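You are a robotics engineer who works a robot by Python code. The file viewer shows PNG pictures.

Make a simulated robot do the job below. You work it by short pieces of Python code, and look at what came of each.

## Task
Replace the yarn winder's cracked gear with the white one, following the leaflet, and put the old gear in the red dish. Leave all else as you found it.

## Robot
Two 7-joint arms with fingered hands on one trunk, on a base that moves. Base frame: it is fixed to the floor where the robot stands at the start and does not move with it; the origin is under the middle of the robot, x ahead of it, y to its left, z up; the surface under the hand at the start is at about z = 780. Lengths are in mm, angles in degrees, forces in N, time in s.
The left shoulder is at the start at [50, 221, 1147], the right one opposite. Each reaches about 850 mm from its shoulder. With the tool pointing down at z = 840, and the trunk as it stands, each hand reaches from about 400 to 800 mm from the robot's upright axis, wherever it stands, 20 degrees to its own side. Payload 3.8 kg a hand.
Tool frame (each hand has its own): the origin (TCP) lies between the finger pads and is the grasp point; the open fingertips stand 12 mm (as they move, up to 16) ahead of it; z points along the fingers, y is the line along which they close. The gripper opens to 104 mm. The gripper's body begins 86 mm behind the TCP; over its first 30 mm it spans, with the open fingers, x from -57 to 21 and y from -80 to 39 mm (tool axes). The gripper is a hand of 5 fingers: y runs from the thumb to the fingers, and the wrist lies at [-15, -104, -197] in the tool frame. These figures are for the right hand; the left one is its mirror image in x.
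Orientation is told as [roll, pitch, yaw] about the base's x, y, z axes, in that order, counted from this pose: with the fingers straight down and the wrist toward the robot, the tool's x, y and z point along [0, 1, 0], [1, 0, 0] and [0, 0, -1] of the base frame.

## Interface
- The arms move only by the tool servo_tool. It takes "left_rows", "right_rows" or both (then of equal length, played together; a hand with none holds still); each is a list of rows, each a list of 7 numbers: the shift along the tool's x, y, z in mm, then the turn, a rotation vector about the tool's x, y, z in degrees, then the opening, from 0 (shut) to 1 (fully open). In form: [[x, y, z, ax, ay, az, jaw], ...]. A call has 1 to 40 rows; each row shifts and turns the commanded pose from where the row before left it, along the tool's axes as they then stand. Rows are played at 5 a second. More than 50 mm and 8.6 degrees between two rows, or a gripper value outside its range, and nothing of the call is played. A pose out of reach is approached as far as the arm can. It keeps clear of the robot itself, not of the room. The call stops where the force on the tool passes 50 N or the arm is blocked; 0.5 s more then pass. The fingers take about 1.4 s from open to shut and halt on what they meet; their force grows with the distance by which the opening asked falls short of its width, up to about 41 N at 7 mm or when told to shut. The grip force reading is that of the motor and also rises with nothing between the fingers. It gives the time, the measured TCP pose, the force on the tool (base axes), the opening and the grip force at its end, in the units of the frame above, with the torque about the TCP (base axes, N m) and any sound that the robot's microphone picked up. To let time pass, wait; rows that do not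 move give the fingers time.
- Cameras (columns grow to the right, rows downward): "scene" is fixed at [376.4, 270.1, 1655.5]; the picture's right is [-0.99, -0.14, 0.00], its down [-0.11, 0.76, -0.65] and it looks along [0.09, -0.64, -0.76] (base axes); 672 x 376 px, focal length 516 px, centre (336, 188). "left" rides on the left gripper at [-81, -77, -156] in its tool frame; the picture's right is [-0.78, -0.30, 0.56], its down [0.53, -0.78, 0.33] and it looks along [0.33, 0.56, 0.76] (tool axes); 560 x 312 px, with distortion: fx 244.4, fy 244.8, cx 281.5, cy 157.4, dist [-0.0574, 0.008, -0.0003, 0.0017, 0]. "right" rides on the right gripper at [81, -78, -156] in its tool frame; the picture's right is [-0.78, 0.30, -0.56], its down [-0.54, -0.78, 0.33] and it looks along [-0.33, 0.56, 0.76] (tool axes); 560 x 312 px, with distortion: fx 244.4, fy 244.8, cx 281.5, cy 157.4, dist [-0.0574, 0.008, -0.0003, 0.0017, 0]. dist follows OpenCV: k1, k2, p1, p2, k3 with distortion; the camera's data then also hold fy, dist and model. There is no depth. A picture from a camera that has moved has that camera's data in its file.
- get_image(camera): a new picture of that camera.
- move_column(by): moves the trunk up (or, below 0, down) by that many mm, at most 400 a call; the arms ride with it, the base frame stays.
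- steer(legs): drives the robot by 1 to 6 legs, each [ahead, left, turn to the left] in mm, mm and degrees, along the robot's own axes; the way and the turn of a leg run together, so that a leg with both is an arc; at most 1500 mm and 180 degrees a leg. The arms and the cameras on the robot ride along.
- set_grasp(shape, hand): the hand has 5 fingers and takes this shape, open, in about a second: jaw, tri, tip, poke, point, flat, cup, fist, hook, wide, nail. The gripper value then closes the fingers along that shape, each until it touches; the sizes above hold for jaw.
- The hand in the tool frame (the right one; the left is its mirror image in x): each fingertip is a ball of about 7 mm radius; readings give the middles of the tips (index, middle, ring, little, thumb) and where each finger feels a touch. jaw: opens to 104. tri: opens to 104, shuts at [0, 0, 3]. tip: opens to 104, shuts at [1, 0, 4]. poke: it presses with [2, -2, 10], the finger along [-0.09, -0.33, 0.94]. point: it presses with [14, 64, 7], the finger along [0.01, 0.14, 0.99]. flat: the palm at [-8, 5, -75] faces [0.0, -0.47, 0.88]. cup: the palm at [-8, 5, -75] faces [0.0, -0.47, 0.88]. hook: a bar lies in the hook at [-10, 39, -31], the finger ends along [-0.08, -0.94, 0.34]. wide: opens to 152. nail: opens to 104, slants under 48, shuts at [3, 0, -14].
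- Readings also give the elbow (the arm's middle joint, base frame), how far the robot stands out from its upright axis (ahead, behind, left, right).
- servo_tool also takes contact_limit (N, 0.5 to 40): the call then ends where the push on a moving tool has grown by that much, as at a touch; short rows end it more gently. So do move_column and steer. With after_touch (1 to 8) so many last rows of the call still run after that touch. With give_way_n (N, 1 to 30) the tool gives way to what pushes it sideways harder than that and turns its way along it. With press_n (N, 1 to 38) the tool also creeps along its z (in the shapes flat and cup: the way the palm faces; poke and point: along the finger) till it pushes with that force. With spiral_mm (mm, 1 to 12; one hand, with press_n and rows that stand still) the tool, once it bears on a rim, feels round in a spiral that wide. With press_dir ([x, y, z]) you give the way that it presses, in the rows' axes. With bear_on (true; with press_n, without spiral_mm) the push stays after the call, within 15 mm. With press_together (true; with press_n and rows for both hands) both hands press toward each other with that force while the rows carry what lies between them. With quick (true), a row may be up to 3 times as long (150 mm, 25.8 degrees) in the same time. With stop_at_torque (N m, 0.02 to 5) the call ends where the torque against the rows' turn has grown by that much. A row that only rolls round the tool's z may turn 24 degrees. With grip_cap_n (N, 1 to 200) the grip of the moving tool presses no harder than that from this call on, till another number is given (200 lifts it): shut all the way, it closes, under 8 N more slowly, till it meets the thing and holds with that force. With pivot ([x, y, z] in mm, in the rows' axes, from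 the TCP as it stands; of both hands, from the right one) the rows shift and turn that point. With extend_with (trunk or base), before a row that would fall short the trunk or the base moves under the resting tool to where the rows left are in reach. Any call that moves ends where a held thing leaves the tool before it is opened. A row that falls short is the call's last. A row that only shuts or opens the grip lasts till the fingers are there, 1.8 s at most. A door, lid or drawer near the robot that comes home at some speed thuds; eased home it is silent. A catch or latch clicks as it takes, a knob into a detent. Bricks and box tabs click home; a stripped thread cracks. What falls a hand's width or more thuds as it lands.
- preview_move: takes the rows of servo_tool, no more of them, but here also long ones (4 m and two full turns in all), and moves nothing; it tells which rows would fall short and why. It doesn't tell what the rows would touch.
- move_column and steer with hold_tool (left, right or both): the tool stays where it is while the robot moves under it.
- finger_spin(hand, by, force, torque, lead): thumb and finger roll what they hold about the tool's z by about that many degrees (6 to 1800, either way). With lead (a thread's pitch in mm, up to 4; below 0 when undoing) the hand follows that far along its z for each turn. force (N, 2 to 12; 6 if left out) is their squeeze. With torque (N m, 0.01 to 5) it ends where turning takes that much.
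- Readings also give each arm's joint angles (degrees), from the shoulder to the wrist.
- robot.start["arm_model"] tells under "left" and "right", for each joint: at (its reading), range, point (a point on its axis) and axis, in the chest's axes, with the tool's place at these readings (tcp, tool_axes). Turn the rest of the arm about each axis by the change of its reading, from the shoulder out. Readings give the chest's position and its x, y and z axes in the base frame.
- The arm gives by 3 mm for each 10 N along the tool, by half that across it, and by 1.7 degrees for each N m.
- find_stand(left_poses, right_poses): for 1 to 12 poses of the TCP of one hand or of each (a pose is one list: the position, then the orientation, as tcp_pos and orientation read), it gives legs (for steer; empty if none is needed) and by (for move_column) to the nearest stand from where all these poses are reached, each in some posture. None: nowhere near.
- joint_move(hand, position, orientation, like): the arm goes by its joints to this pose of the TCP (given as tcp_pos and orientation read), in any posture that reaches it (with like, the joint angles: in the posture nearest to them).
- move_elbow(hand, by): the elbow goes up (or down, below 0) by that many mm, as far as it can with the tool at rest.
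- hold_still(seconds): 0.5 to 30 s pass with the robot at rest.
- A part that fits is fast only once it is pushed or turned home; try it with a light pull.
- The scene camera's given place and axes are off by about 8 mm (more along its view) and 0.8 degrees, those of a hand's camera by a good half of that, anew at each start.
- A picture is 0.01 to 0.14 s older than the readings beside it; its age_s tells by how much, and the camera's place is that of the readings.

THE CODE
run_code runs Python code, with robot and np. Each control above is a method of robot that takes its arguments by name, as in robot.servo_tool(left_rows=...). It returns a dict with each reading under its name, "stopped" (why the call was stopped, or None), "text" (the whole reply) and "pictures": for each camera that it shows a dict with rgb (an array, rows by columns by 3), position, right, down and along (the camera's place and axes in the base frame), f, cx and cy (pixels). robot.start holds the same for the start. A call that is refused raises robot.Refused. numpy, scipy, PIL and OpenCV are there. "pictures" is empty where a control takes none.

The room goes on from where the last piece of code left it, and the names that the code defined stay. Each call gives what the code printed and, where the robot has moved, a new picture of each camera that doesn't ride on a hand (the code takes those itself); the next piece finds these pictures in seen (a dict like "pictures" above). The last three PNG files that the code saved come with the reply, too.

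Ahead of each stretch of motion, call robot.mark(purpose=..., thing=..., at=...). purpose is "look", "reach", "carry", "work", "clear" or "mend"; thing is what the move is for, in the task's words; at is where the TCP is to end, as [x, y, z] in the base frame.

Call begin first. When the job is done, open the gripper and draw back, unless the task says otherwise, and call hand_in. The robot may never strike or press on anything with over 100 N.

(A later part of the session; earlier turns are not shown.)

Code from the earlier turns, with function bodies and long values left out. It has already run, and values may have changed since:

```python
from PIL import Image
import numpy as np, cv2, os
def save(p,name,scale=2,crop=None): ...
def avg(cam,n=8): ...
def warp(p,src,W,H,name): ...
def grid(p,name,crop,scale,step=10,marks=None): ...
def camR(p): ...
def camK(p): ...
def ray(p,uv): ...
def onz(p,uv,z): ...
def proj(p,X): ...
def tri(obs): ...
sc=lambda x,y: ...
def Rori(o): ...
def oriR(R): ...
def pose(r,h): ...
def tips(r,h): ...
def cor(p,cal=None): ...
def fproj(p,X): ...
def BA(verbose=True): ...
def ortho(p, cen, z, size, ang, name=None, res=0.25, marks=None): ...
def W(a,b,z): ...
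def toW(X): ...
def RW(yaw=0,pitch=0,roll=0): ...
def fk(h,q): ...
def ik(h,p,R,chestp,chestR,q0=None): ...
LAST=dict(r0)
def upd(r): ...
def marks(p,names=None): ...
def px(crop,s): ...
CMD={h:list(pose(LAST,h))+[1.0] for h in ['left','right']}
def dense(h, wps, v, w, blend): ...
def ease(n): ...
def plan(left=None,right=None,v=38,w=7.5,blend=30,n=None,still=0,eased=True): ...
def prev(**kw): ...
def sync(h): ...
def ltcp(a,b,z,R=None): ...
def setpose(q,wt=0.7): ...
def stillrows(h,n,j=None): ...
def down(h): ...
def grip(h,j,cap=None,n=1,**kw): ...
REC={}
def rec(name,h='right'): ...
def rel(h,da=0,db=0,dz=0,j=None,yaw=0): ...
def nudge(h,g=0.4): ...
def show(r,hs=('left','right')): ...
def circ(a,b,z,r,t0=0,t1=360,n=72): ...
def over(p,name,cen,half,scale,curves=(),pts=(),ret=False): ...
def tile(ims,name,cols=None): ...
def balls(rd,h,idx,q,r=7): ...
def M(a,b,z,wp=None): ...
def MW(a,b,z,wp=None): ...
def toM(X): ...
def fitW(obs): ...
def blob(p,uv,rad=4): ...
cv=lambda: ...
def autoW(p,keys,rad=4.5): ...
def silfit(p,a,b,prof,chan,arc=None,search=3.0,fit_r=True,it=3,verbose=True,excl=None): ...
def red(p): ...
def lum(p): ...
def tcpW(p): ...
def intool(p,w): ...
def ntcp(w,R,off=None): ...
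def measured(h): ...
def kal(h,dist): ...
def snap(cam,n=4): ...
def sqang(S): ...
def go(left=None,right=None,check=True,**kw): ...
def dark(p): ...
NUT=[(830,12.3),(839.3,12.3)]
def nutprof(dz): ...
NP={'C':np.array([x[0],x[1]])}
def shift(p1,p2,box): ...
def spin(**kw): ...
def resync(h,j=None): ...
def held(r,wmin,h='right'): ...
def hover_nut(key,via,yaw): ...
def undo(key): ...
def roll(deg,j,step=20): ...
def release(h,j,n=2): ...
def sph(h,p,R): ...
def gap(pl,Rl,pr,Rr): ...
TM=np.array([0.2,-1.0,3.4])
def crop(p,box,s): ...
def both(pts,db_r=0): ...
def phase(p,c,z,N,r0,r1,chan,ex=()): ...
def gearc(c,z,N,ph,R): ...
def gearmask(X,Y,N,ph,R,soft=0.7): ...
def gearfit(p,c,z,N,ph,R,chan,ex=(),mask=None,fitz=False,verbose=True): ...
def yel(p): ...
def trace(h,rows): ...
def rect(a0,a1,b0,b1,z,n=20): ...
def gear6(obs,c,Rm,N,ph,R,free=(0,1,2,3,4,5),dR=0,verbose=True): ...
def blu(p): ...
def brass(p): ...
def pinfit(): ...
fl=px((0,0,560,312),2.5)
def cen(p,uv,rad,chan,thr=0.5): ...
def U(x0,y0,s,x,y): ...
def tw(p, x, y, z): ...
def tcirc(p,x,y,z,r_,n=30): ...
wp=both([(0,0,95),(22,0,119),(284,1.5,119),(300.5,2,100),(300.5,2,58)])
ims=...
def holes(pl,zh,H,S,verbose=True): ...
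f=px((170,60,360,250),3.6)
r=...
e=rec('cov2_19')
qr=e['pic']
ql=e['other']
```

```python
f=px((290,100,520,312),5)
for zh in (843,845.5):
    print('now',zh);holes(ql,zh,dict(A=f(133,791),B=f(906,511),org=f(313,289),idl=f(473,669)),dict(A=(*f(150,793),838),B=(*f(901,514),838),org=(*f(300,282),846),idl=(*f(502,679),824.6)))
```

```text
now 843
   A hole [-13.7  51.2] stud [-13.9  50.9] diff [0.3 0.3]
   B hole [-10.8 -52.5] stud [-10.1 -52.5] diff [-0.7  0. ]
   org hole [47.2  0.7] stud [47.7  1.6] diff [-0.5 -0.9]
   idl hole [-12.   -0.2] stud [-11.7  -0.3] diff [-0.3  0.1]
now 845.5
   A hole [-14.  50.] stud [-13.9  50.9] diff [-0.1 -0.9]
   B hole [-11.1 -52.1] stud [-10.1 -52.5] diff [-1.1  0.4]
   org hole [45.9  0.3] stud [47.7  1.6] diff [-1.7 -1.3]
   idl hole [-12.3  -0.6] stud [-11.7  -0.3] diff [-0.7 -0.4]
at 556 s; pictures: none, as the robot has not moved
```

```python
r=go(left=[rel('left',0.3,0.2,-1.5),rel('left',0.3,0.2,-21)],right=[rel('right',0.7,0.2,-1.5),rel('right',0.7,0.2,-21)],v=3,blend=1,filt=False,eased=False,contact_limit=2.5)
e=rec('cov2_0');qr=e['pic'];ql=e['other']
tile([crop(REC['cov_on']['other'],(290,100,520,312),3),crop(ql,(290,100,520,312),3)],'b.png')
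tile([crop(REC['cov_on']['pic'],(160,40,360,250),3.4),crop(qr,(160,40,360,250),3.4)],'c.png')
```

```text
t 558.1 stopped: stopped in row 8 (left hand): the force on the tool changed by as much as was asked; the commanded pose now lies on the row's line, as far along as the tool got
  left W [ 26.9  58.1 842.5] ori [  0.    0.  -82.9] F [1.3, -0.4, -0.4]  M [0.01, 0.0, 0.0] w 8.7 gf 6.6
  right W [ 31.9 -55.6 841.9] ori [ 0.   0.2 29.8] F [-0.4, -1.3, 0.2]  M [0.02, -0.04, 0.02] w 9.3 gf 6.7
   | left_touch: [[-2.0, 7.0, 4.3], -, -, -, [0.3, -8.4, 3.1]]
   | right_touch: [[1.9, 5.9, 4.2], -, -, -, [0.4, -8.2, 2.9]]
   | left joints allow a turn about the tool's z of: [20.0, -120.0]
   | right joints allow a turn about the tool's z of: [70.0, -150.0]
   meas-cmd left [-1.6  0.2  0. ] [-0.01, 0.03, 0.06]
   meas-cmd right [ 0.7 -0.3  0. ] [-0.18, -0.18, -0.1]
at 558 s; pictures: scene, b.png, c.png
```

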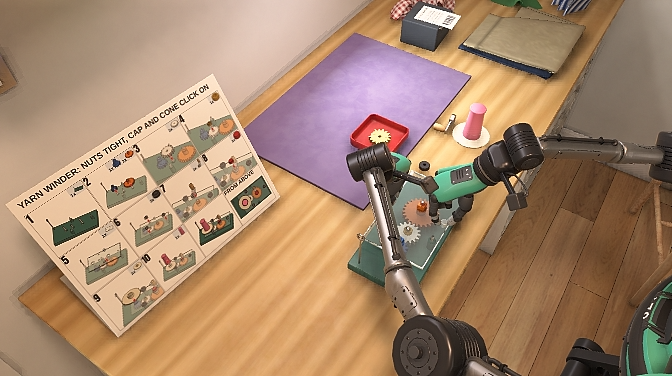

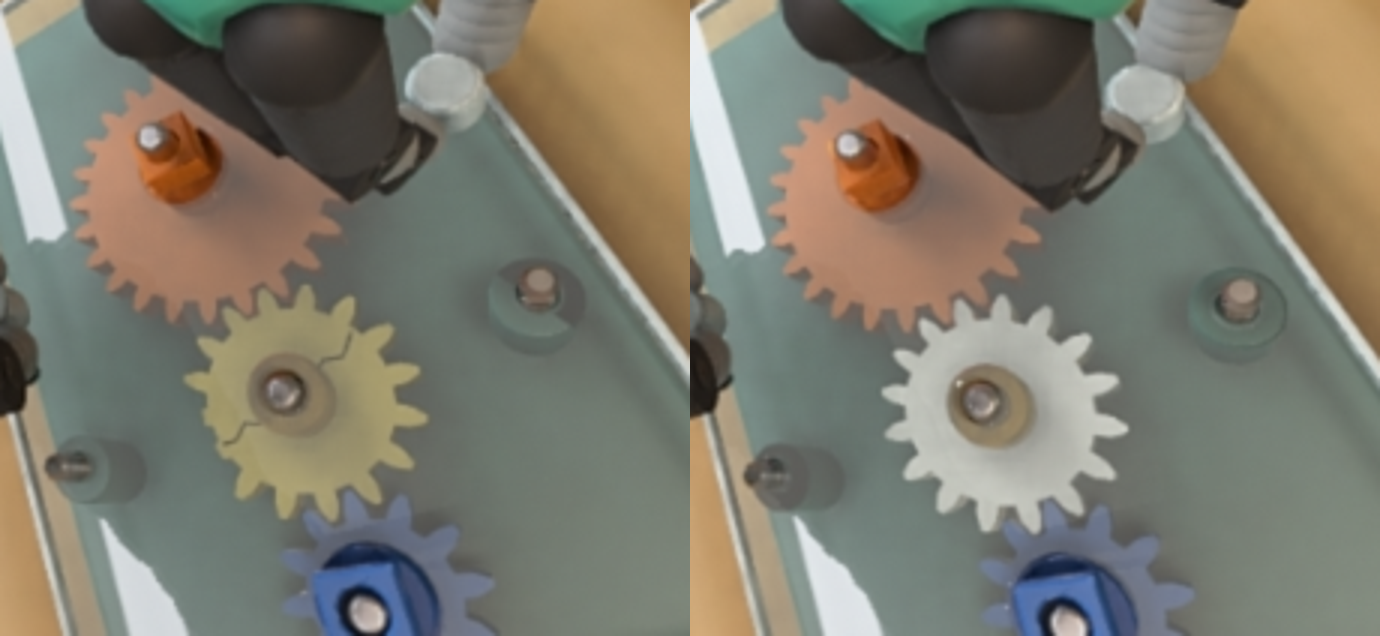

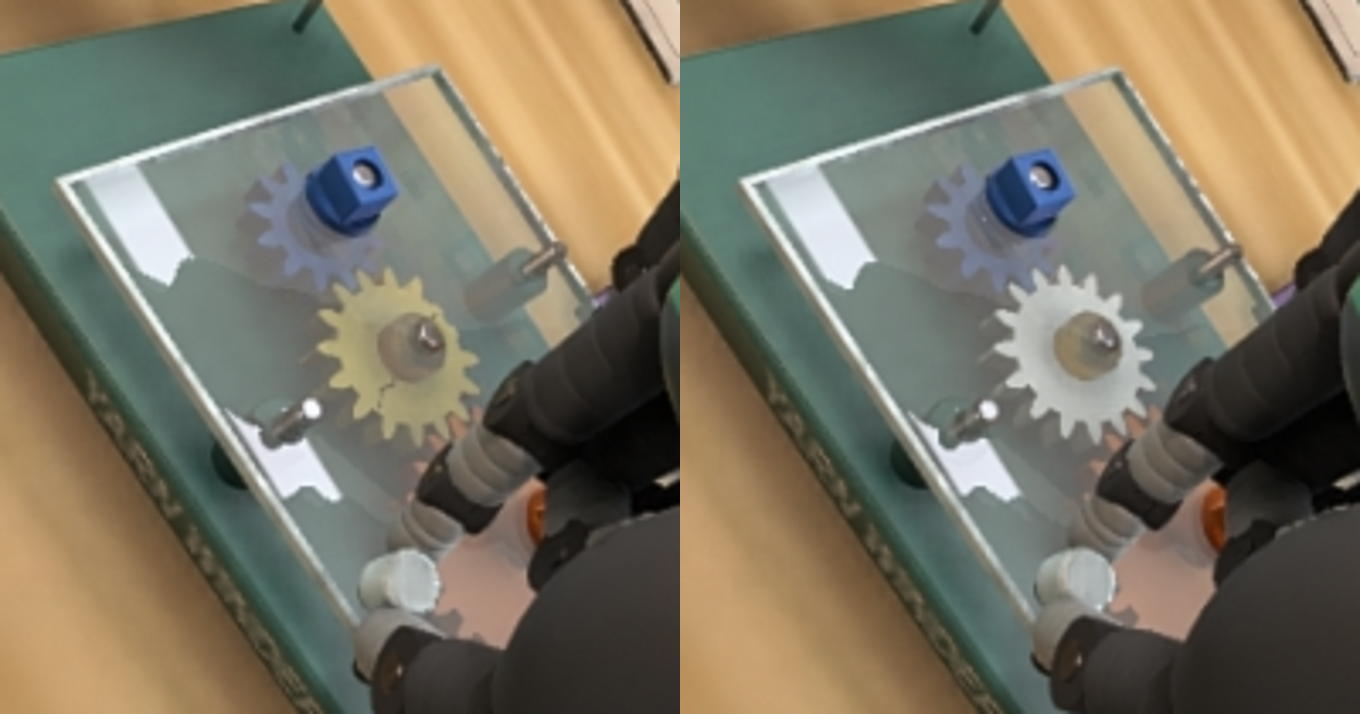

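```python
r=go(left=[rel('left',0.1,0.2,-3.2)],right=[rel('right',0.2,0.2,-3.2)],n=4,still=2,filt=False,eased=False,contact_limit=4)
e=rec('cov2_0');qr=e['pic'];ql=e['other']
tile([crop(REC['cov_on']['other'],(290,100,520,312),3),crop(ql,(290,100,520,312),3)],'b.png')
tile([crop(REC['cov_on']['pic'],(160,40,360,250),3.4),crop(qr,(160,40,360,250),3.4)],'c.png')
```

```text
t 559.5 stopped: stopped in row 4 (left hand): the force on the tool changed by as much as was asked; the commanded pose now lies on the row's line, as far along as the tool got
  left W [ 27.   58.  842.1] ori [  0.    0.  -82.9] F [0.1, 0.0, 1.2]  M [-0.01, 0.02, -0.02] w 8.9 gf 6.6
  right W [ 32.3 -55.5 841.6] ori [ 0.   0.2 29.8] F [-0.2, -0.2, 2.1]  M [0.02, -0.03, 0.04] w 9.4 gf 6.1
   | left_touch: [[-2.0, 5.8, 4.7], -, -, -, [-1.1, -7.8, 2.7]]
   | right_touch: [[2.3, 4.5, 3.9], -, -, -, [0.8, -8.1, 3.1]]
   | left joints allow a turn about the tool's z of: [20.0, -120.0]
   | right joints allow a turn about the tool's z of: [70.0, -150.0]
   meas-cmd left [-1.4  0.1 -0. ] [-0.01, 0.03, 0.06]
   meas-cmd right [ 1.1 -0.2  0.1] [-0.18, -0.18, -0.1]
at 560 s; pictures: scene, b.png, c.png
```

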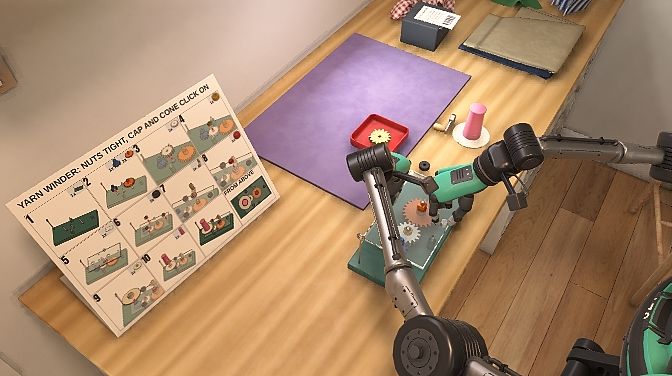

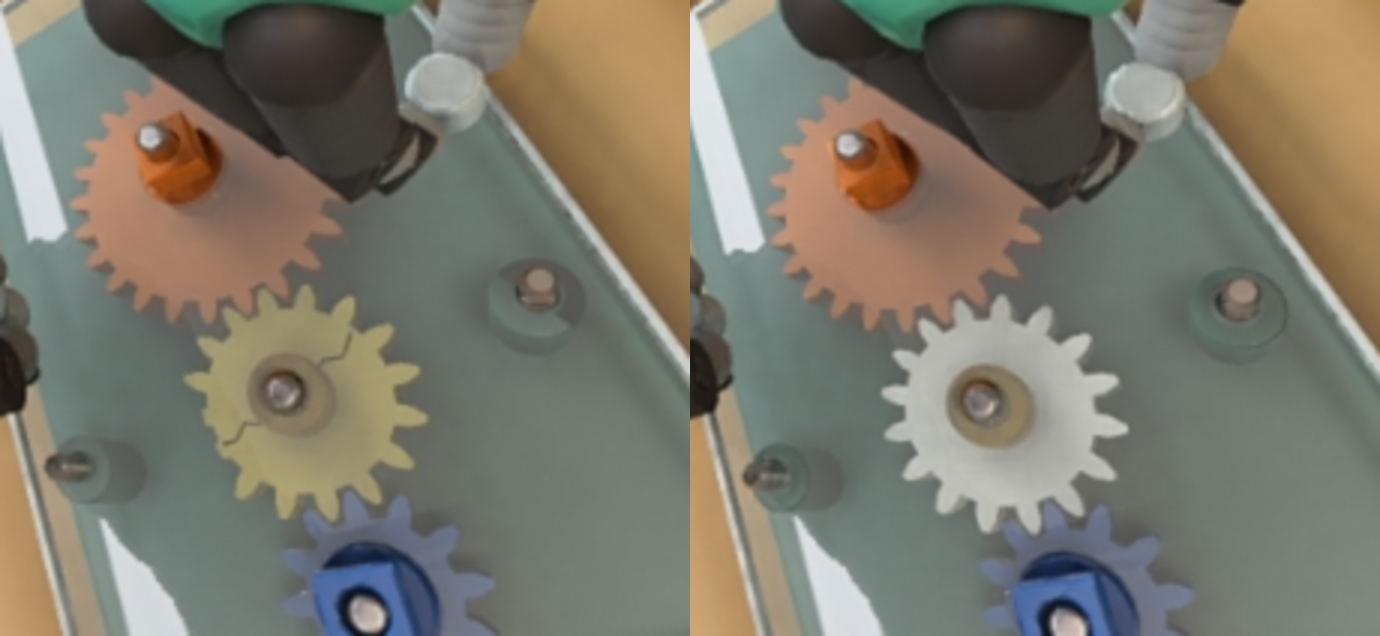

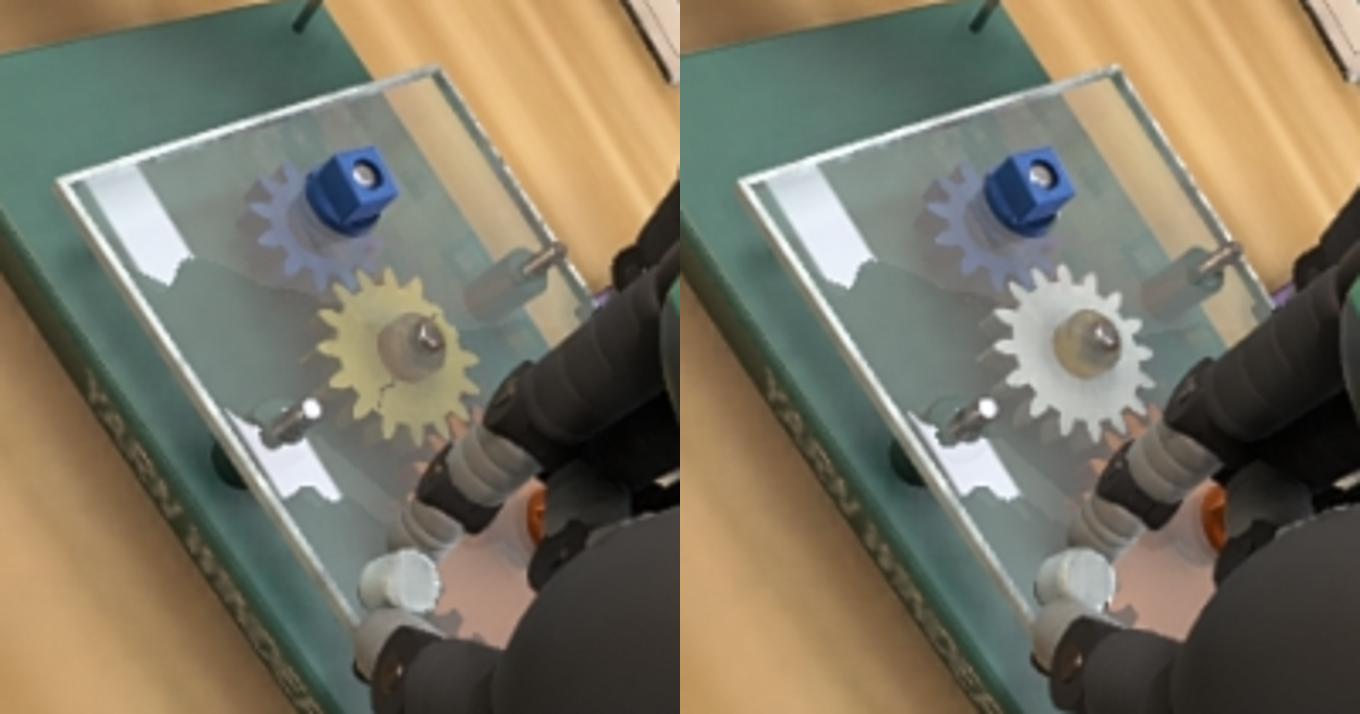

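```python
robot.mark(purpose='clear',thing='clear cover',at=W(32,-55,872).tolist())
r=upd(robot.servo_tool(left_rows=stillrows('left',2,0.25),right_rows=stillrows('right',2,0.25)));print(r.get('stopped'),r.get('left_touch'),r.get('right_touch'))
CMD['left'][0]=CMD['left'][0]+[0,0,-0.7];CMD['right'][0]=CMD['right'][0]+[0,0,-0.7]
NT=dict(C=np.array([189,4.5]),B=np.array([190.5,-55.5]),A=np.array([188,62.5]))
Rn=RW(55)
robot.mark(purpose='reach',thing='nut C',at=ntcp((*NT['C'],790.5),Rn,TM).tolist())
Lw=[rel('left',0,0,40),(W(-30,50,928),RW(-78),0.27),(W(-180,10,932),RW(-66),0.3),(W(-255,-30,905),RW(-58),0.3)]
Rw=[rel('right',0,0,36),(W(150,-15,882),RW(48),0.34),(ntcp((*NT['C'],850),Rn,TM),Rn,0.36),(ntcp((*NT['C'],815),Rn,TM),Rn,0.36)]
rows,_=plan(Lw,Rw,v=26,blend=16)
gs=[gap(*a,*b) for a,b in zip(trace('left',rows['left_rows']),trace('right',rows['right_rows']))];print(np.round(gs))
assert min(gs)>25
r=go(left=Lw,right=Rw,v=26,blend=16)
qr=snap('right');ql=snap('left')
print(NUT)
NUT_T=[(z-45.5,r_) for z,r_ in NUT]
x=silfit(qr,*NT['C'],NUT_T,dark(qr),arc=[(120,60)])
over(qr,'a.png',(*NT['C'],795),70,6,[circ(x[0],x[1],z,r_+x[2]) for z,r_ in NUT_T]+balls(LAST,'right',[0,4],qr,6.7))
Image.fromarray(ql['rgb']).resize((1400,780),Image.BICUBIC).save('b.png')
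```

```text
None None None
[ 44.  45.  47.  50.  58.  70.  94. 126. 162. 200. 237. 273. 305. 331. 349. 357.]
t 564.9 stopped: None
  left W [-256.9  -30.6  904.7] ori [  0.4  -0.1 -58.2] F [-0.3, 0.6, -0.1]  M [0.01, -0.03, -0.02] w 31.5 gf 0.0
  right W [189.1   3.6 821.3] ori [-0.2 -0.1 54.7] F [-0.2, 0.1, 1.3]  M [-0.02, 0.0, -0.01] w 38.1 gf 0.0
   | left joints allow a turn about the tool's z of: [170.0, -160.0]
   | right joints allow a turn about the tool's z of: [200.0, -130.0]
   meas-cmd left [-1.9 -0.6 -0.3] [0.39, 0.13, -0.2]
   meas-cmd right [ 0.9 -1.7  2.9] [0.22, -0.03, -0.3]
   est left [-256.8  -30.6  904.9]
   est right [188.9   3.7 820.3]
[(830, 12.3), (839.3, 12.3)]
  fit right [189.54, 4.85, -0.01] n 104 mad 0.20
at 565 s; pictures: scene, a.png, b.png
```

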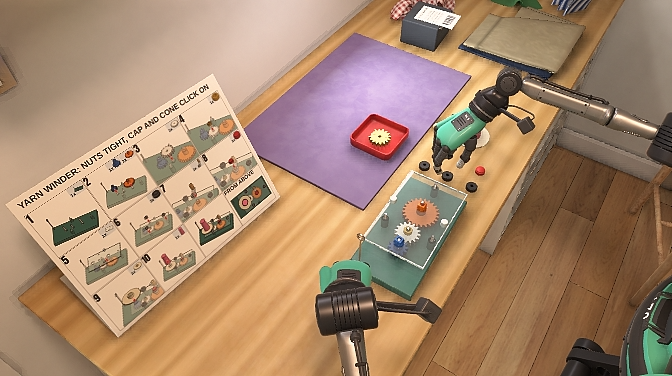

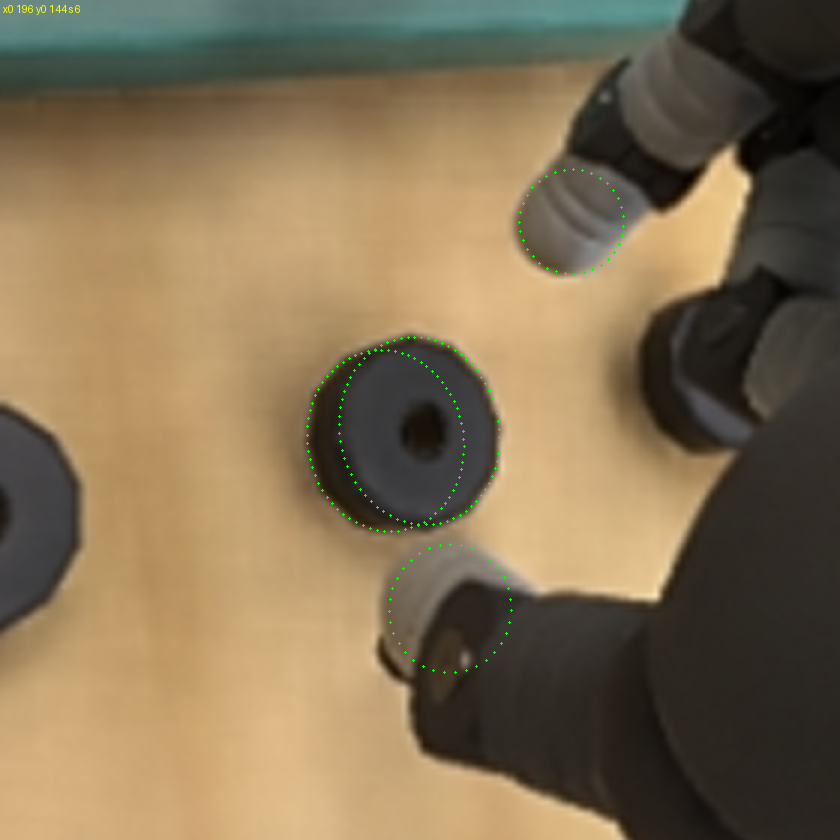

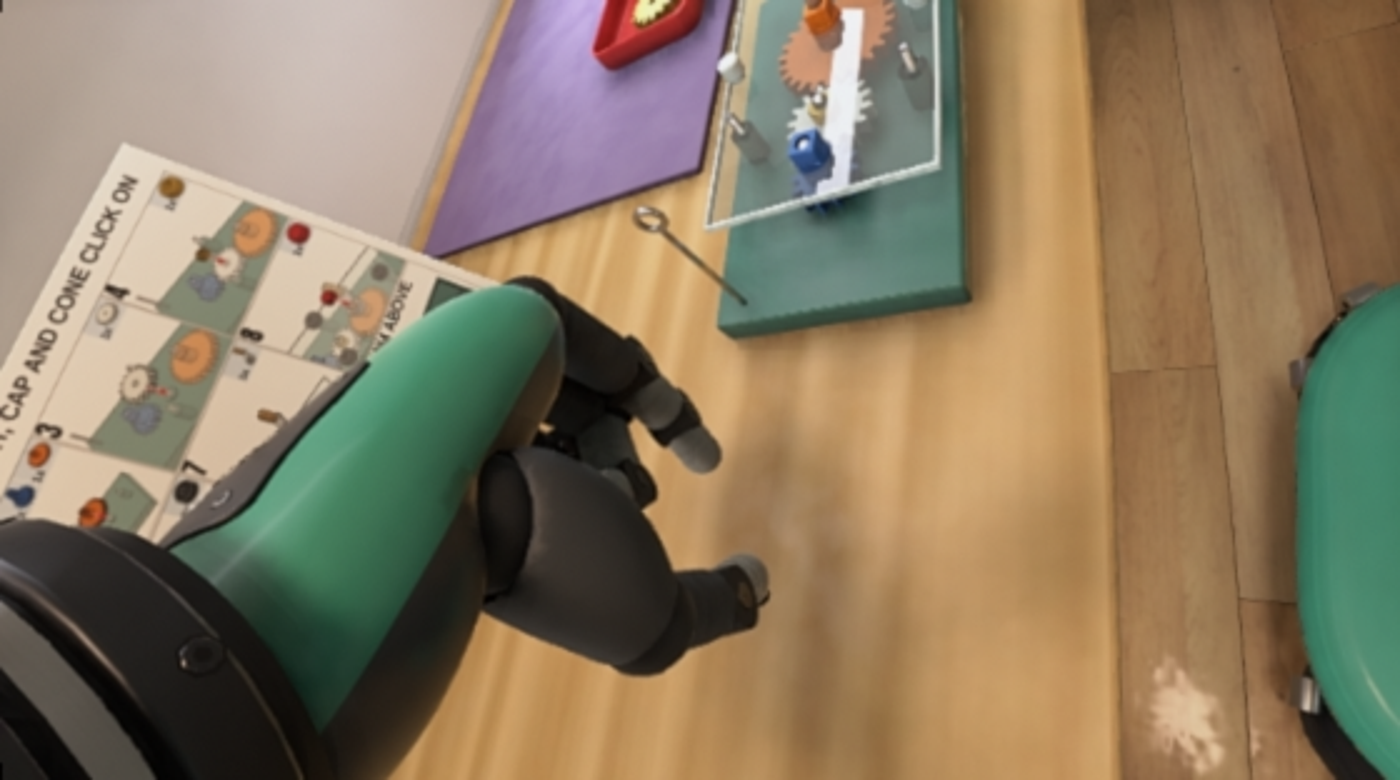

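```python
def pick_nut(key,x,Rn):
    tg=ntcp((x[0],x[1],790.8),Rn,TM)
    r=go(right=[(tg+[0,0,10],Rn,0.35),(tg,Rn,0.35)],v=9,blend=5,contact_limit=2.5)
    r=grip('right',0.0,cap=6)
    rec('nut'+key+'_t')
    robot.mark(purpose='carry',thing='nut '+key,at=W(*NP[key],842).tolist())
    r=go(right=[rel('right',0,0,20)],v=9);held(r,17)
    q=rec('nut'+key+'_up')['pic']
    t,R=tcpW(q);z0=t[2]-(tcpW(REC['nut'+key+'_t']['pic'])[0][2]-780.5)
    prof=[(z0+4,12.3),(z0+13.3,12.3)]
    c=toW(t);y=silfit(q,c[0],c[1],prof,dark(q),arc=[(130,240),(320,30)],fit_r=False)
    NI[key]=intool(q,(y[0],y[1],z0));print('nut bottom in tool',NI[key],r['right_fingertips'][0],r['right_fingertips'][4])
    tile([crop(REC['nut'+key+'_t']['pic'],(240,160,320,240),7),over(q,None,(y[0],y[1],z0+8),40,7,[circ(y[0],y[1],z,r_) for z,r_ in prof])],'a.png')
NI={}
pick_nut('C',x,Rn)
```

```text
t 566.3 stopped: None
  right W [189.3   6.1 794.4] ori [ 0.   0.  55.2] F [-0.5, 1.4, -0.7]  M [0.0, 0.02, -0.03] w 37.8 gf 0.0
   | right joints allow a turn about the tool's z of: [140.0, -120.0]
   meas-cmd right [0.5 0.5 0.2] [0.0, 0.0, 0.2]
   est right [188.8   5.7 794.2]
t 567.8 stopped: None
  right W [189.3   6.  794.3] ori [ 0.   0.  55.2] F [-0.4, -0.2, 0.3] [0.0, -0.18, -0.02] M [-0.02, 0.01, -0.01] w 23.6 gf 6.3
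   | right_touch: [[-0.3, 13.2, 4.2], -, -, -, [1.0, -12.1, 2.9]]
   | right joints allow a turn about the tool's z of: [140.0, -120.0]
   tips [[-0.8, 18.0, 4.0], [-7.6, -3.5, -51.5], [-24.6, -7.1, -60.0], [-35.6, -6.8, -66.1], [0.3, -17.9, 1.7]]
t 569.0 stopped: None
  right W [189.8   6.6 813.7] ori [-0.1  0.  55.2] F [0.7, -0.5, -1.0]  M [-0.04, 0.03, -0.01] w 23.7 gf 6.1
   | right_touch: [[0.3, 13.1, 3.6], -, -, -, [1.2, -12.0, 3.2]]
   | right joints allow a turn about the tool's z of: [140.0, -120.0]
   meas-cmd right [ 1.   0.8 -0.5] [0.09, -0.07, 0.12]
   est right [189.1   5.7 813.8]
  fit right [188.4, 5.73, 0.0] n 66 mad 0.20
nut bottom in tool [ 0.4  0.6 13.7] [-0.8, 18.0, 4.0] [0.3, -17.9, 1.7]
at 569 s; pictures: scene, a.png
```

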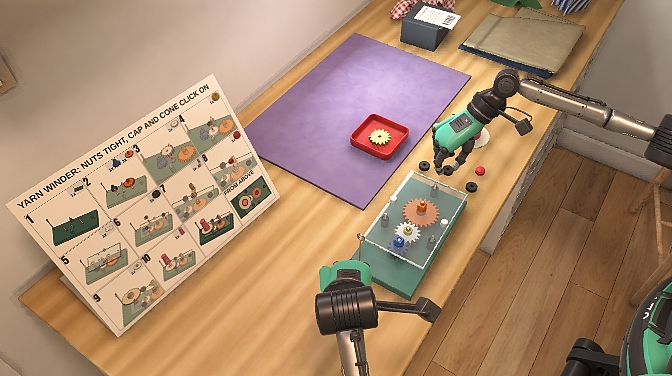

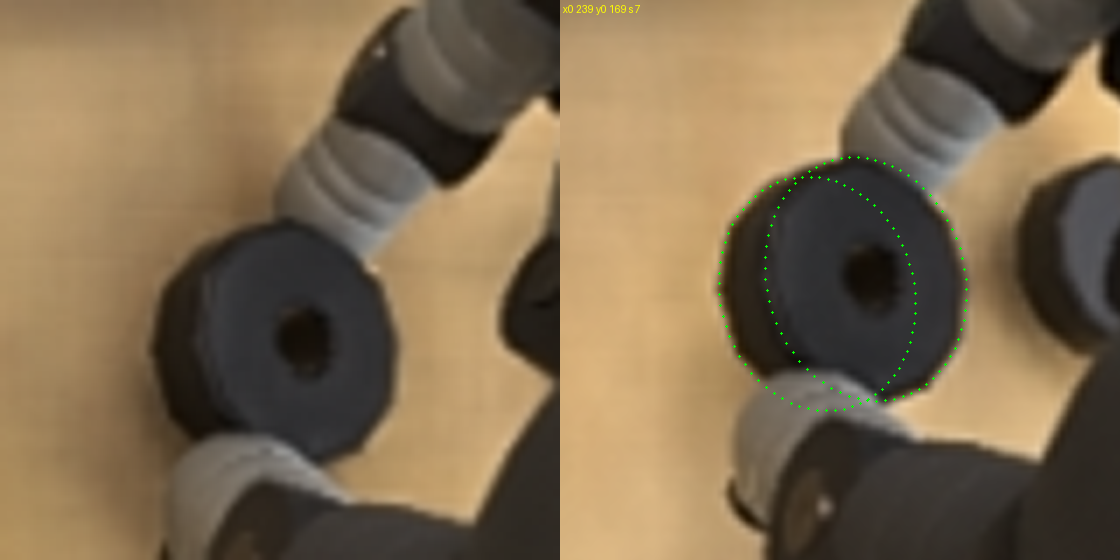

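```python
def over_stud(key,via,yaw,v=24):
    R=RW(yaw);c=NP[key]
    r=go(right=via+[(ntcp((c[0],c[1],861),R,NI[key]),R,None)],v=v,w=8,blend=16);held(r,17)
    q=snap('right')
    t,Rt=tcpW(q);b=toW(t+Rt@NI[key]);prof=[(b[2]+4,12.3),(b[2]+13.3,12.3)]
    y=silfit(q,b[0],b[1],prof,dark(q),arc=[(130,240),(320,30)],fit_r=False)
    NI[key]=intool(q,(y[0],y[1],b[2]));print('nut bottom in tool',NI[key])
    over(q,'a.png',(c[0],c[1],845),45,10,[circ(y[0],y[1],z,r_) for z,r_ in prof]+[circ(c[0],c[1],838,2.5,n=16),circ(c[0],c[1],826,2.5,n=16),circ(c[0],c[1],798.5,8,n=30)])
    return q
qr=over_stud('C',[(W(186,5,862),RW(82),None),(W(135,3,880),RW(125),None)],140)
```

```text
t 571.0 stopped: stopped in row 9 (right hand): the held thing left the tool; the commanded pose is now the measured one
  right W [163.1   4.5 870.4] ori [ -0.1  -0.1 101.2] F [-0.6, 0.3, 0.1]  M [0.0, 0.0, -0.01] w 7.4 gf 0.0
   | right joints allow a turn about the tool's z of: [240.0, -90.0]
   meas-cmd right [-0.   0.4  0.3] [0.08, 0.12, -0.08]
Traceback (most recent call last):
  File "code119", line 11, in <module>
    qr=over_stud('C',[(W(186,5,862),RW(82),None),(W(135,3,880),RW(125),None)],140)
  File "code119", line 4, in over_stud
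    r=go(right=via+[(ntcp((c[0],c[1],861),R,NI[key]),R,None)],v=v,w=8,blend=16);held(r,17)
                                                                                ~~~~^^^^^^
  File "code55", line 6, in held
    if r.get('stopped') and 'left the tool' in r['stopped'] or r[h+'_gripper_width']<wmin: raise RuntimeError('lost')
                                                                                           ^^^^^^^^^^^^^^^^^^^^^^^^^^
RuntimeError: lost
at 571 s; pictures: scene
```

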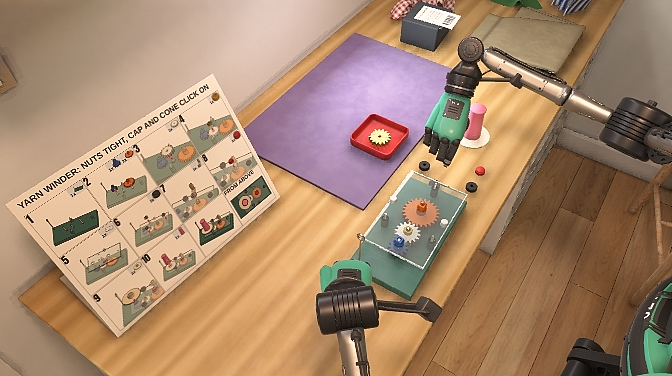

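```python
print(LAST['text'])
qr=snap('right');ql=snap('left');qs=snap('scene')
crop(qs,(340,90,540,310),5).save('a.png')
Image.fromarray(qr['rgb']).resize((1400,780),Image.BICUBIC).save('b.png')
Image.fromarray(ql['rgb']).resize((1400,780),Image.BICUBIC).save('c.png')
```

```text
time: 571.0
left_tcp_pos: [395.2, -125.5, 905.6]
left_orientation: [0.4, 0.0, -83.4]
left_ft_force: [0.4, -0.5, 0.8]
left_moment: [0.01, 0.0, 0.02]
left_gripper_width: 31.5
left_finger_force: 0.1
left_shape: tip
left_fingertips: [[-1.2, 22.3, 4.1], [8.1, -3.2, -47.5], [24.8, -7.2, -56.9], [35.5, -7.9, -61.3], [0.1, -22.8, 3.0]]
left_joint angles: [38.6, 52.4, -28.0, 118.2, 71.1, -74.6, -10.9]
left_elbow: [274.2, 269.2, 996.2]
right_tcp_pos: [249.9, -519.6, 870.4]
right_orientation: [-0.1, -0.1, 76.1]
right_ft_force: [-0.6, 0.3, 0.1]
right_moment: [0.0, 0.0, -0.01]
right_gripper_width: 7.4
right_finger_force: 0.0
right_shape: tip
right_fingertips: [[0.7, 11.1, 4.7], [-8.6, -3.2, -47.9], [-25.6, -7.5, -55.9], [-36.2, -7.7, -61.3], [0.0, -12.3, 2.7]]
right_joint angles: [61.7, 37.9, -37.2, 66.0, 90.3, -102.0, -87.5]
right_elbow: [-58.9, -494.5, 1021.2]
right joints allow a turn about the tool's z of: [240.0, -90.0]
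trunk travel left (down, up): [-224.0, 232.0]
robot x, y, heading: [-92.9, -31.8, -30.1]
stands out: [633.0, 380.0, 523.0, 460.0]
chest position: [-82.1, -37.9, 1151.8]
chest axes: [[0.8572, -0.4951, -0.1416], [0.5003, 0.8659, 0.0009], [0.1221, -0.0716, 0.9899]]
stopped in row 9 (right hand): the held thing left the tool; the commanded pose is now the measured one
at 571 s; pictures: a.png, b.png, c.png
```

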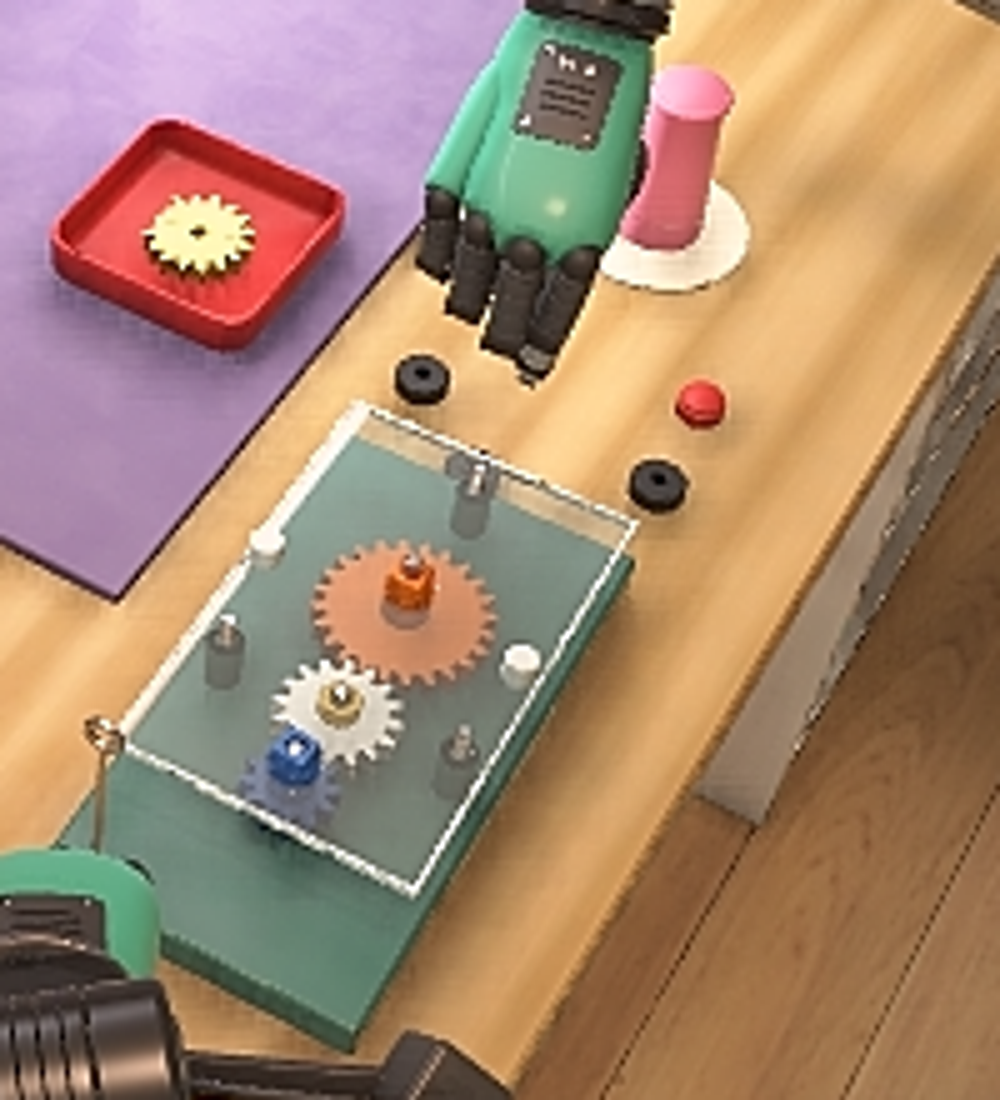

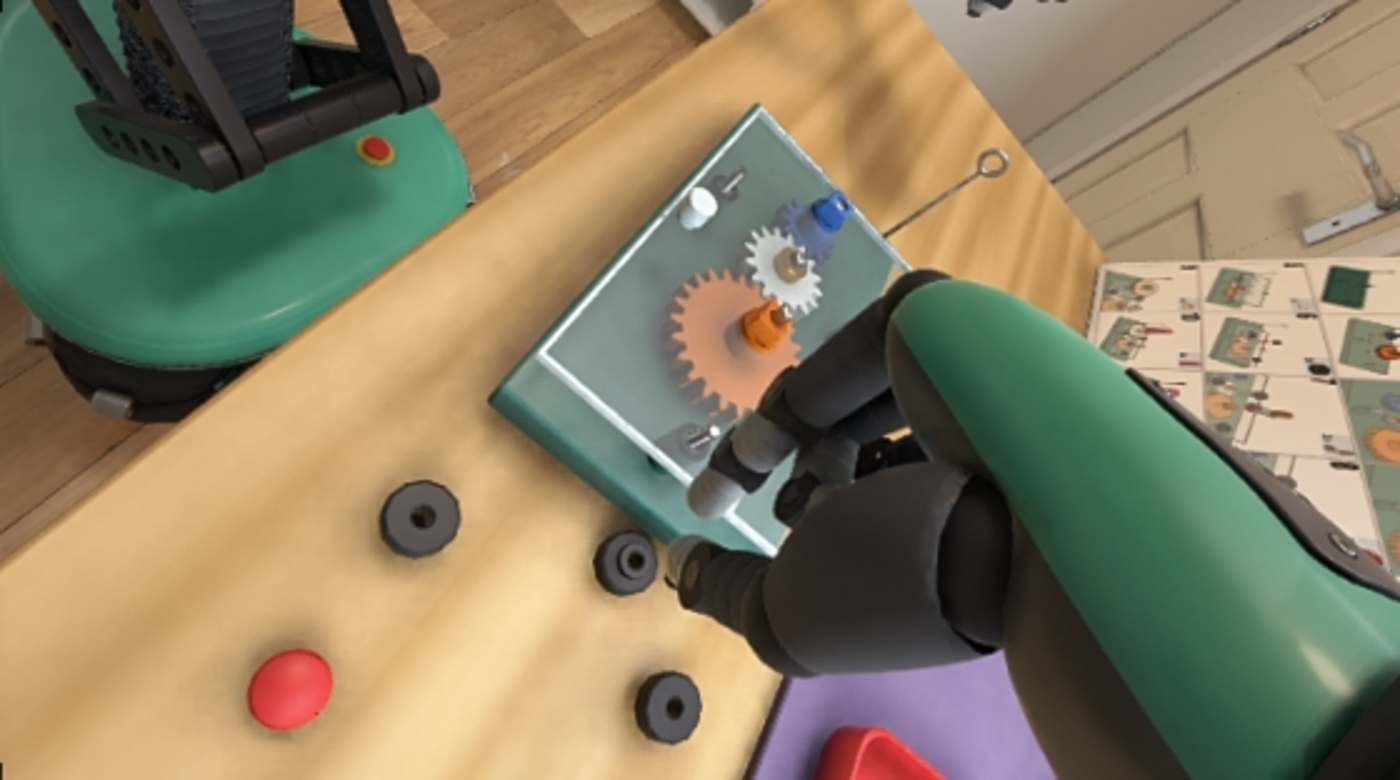

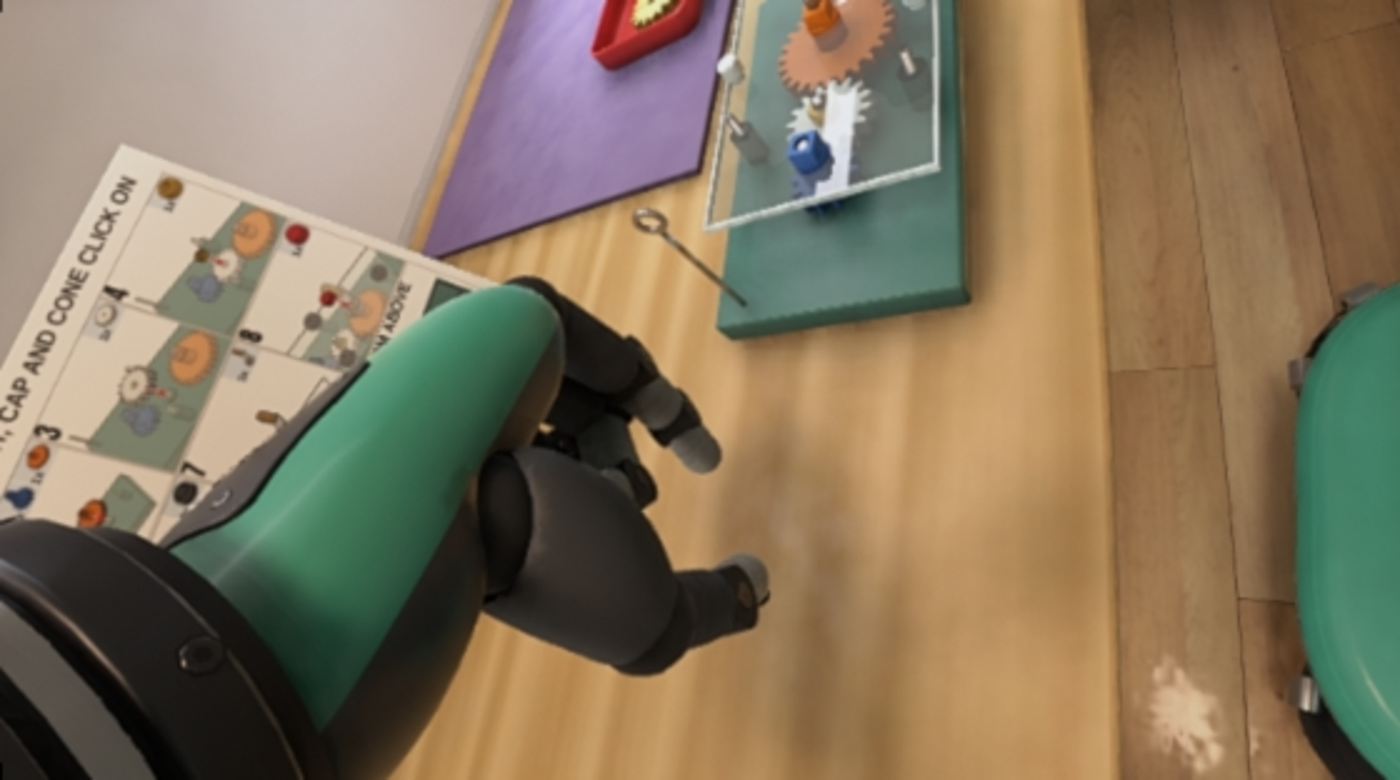

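```python
REC['nutC_fallen']=dict(cmd=[np.copy(x) for x in CMD['right']],rd=dict(LAST),pic=qr,other=qs)
c=toW(onz(cor(qr),fl(626,563),785));print(c)
xC=silfit(qr,c[0],c[1],[(780.5,12.3),(789.8,12.3)],dark(qr))
c=toW(onz(cor(qr),fl(420,518),789));xB=silfit(qr,c[0],c[1],NUT_T,dark(qr))
c=toW(onz(cor(qr),fl(668,708),789));xA=silfit(qr,c[0],c[1],NUT_T,dark(qr))
over(qr,'a.png',(xC[0],xC[1],788),24,16,[circ(xC[0],xC[1],z,r_,n=30) for z,r_ in [(780.5,12.3),(789.8,12.3),(794,7)]])
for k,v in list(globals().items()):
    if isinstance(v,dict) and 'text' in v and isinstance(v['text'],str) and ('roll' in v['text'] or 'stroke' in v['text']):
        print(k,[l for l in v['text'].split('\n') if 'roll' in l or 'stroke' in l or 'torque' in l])
print([k for k in LAST if k not in r])
print({k:LAST[k] for k in LAST if k not in r and 'joint' not in k})
for k in REC:
    if 'nut' in k.lower():
        rd=REC[k].get('rd');print(k,np.round(toW(rd['right_tcp_pos']),1),rd['right_orientation'],rd['right_gripper_width'],rd['right_finger_force'],rd['right_fingertips'][0],rd['right_fingertips'][4],rd['time'])
```

```text
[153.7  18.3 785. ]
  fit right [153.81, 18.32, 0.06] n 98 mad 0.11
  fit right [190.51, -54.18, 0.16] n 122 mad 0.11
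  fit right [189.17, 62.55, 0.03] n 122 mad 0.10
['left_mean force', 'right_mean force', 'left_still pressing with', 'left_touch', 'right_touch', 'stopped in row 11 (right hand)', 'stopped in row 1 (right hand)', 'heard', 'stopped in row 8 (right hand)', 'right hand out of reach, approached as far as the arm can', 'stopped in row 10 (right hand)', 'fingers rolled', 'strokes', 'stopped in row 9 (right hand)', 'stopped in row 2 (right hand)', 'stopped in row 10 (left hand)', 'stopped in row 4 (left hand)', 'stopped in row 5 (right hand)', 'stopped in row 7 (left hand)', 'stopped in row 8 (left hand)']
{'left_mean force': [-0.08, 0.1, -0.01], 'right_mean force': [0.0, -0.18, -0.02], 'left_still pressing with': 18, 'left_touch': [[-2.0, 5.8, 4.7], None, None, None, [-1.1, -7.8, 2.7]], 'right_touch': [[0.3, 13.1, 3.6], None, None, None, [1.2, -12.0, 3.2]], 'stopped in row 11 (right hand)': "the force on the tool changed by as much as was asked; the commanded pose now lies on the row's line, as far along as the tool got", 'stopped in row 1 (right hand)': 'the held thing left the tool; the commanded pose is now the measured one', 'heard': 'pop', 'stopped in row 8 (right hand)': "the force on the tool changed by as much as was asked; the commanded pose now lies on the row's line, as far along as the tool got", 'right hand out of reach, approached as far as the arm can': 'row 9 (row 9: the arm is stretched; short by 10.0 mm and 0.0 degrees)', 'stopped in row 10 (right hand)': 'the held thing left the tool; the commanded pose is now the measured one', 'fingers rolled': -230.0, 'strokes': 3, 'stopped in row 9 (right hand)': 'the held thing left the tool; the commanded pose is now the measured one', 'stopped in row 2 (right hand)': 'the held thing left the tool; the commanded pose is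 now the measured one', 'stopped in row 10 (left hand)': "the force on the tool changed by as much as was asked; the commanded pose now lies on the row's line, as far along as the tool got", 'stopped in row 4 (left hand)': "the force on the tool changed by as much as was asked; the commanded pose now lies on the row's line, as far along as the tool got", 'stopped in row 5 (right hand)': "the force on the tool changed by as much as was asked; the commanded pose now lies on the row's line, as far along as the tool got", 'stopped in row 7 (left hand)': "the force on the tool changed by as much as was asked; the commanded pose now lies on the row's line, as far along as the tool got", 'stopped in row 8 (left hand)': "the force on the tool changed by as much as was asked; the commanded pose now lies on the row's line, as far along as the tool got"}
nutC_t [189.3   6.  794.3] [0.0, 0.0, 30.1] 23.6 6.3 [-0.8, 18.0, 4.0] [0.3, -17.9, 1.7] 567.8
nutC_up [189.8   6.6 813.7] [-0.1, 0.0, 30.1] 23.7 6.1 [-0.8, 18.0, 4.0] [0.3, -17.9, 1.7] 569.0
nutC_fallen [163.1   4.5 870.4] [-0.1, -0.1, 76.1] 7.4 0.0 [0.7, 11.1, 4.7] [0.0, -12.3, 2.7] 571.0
at 571 s; pictures: a.png
```

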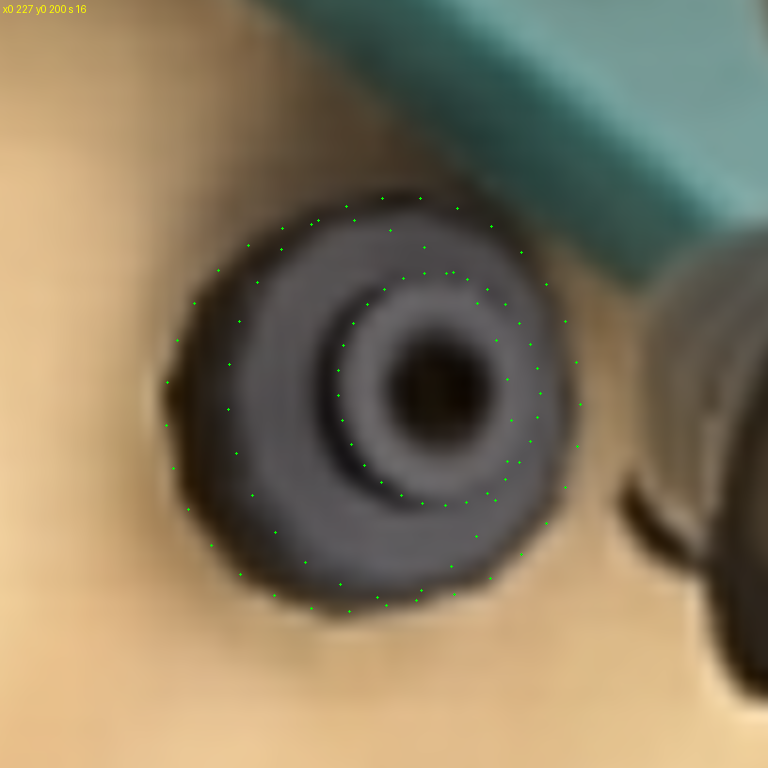

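```python
resync('right',0.08)
NT['B']=xB[:2].copy();NT['A']=xA[:2].copy();NT['C']=xC[:2].copy()
Rn=RW(85)
robot.mark(purpose='reach',thing='near nut',at=ntcp((*NT['B'],790.3),Rn,TM).tolist())
r=go(right=[(ntcp((*NT['B'],848),Rn,TM),Rn,0.34),(ntcp((*NT['B'],812),Rn,TM),Rn,0.35)],v=16,blend=20,still=1)
qr=snap('right')
x=silfit(qr,*NT['B'],NUT_T,dark(qr),arc=[(120,60)])
over(qr,'a.png',(*NT['B'],795),70,6,[circ(x[0],x[1],z,r_+x[2]) for z,r_ in NUT_T]+balls(LAST,'right',[0,4],qr,6.7))
print(LAST['right_fingertips'])
```

```text
t 573.3 stopped: None
  right W [190.8 -53.  815.5] ori [ 0.   0.1 85.3] F [0.3, 0.0, 0.2]  M [-0.01, -0.02, -0.01] w 33.8 gf 0.0
   | right joints allow a turn about the tool's z of: [160.0, -110.0]
   meas-cmd right [1.3 0.9 0.1] [-0.01, -0.1, 0.3]
   est right [190.1 -53.6 815.6]
  fit right [190.97, -54.42, -0.05] n 104 mad 0.10
[[0.0, 25.0, 4.1], [-9.4, -3.5, -46.0], [-25.1, -7.6, -54.9], [-36.2, -8.2, -60.8], [-0.3, -26.4, 3.2]]
at 573 s; pictures: scene, a.png
```

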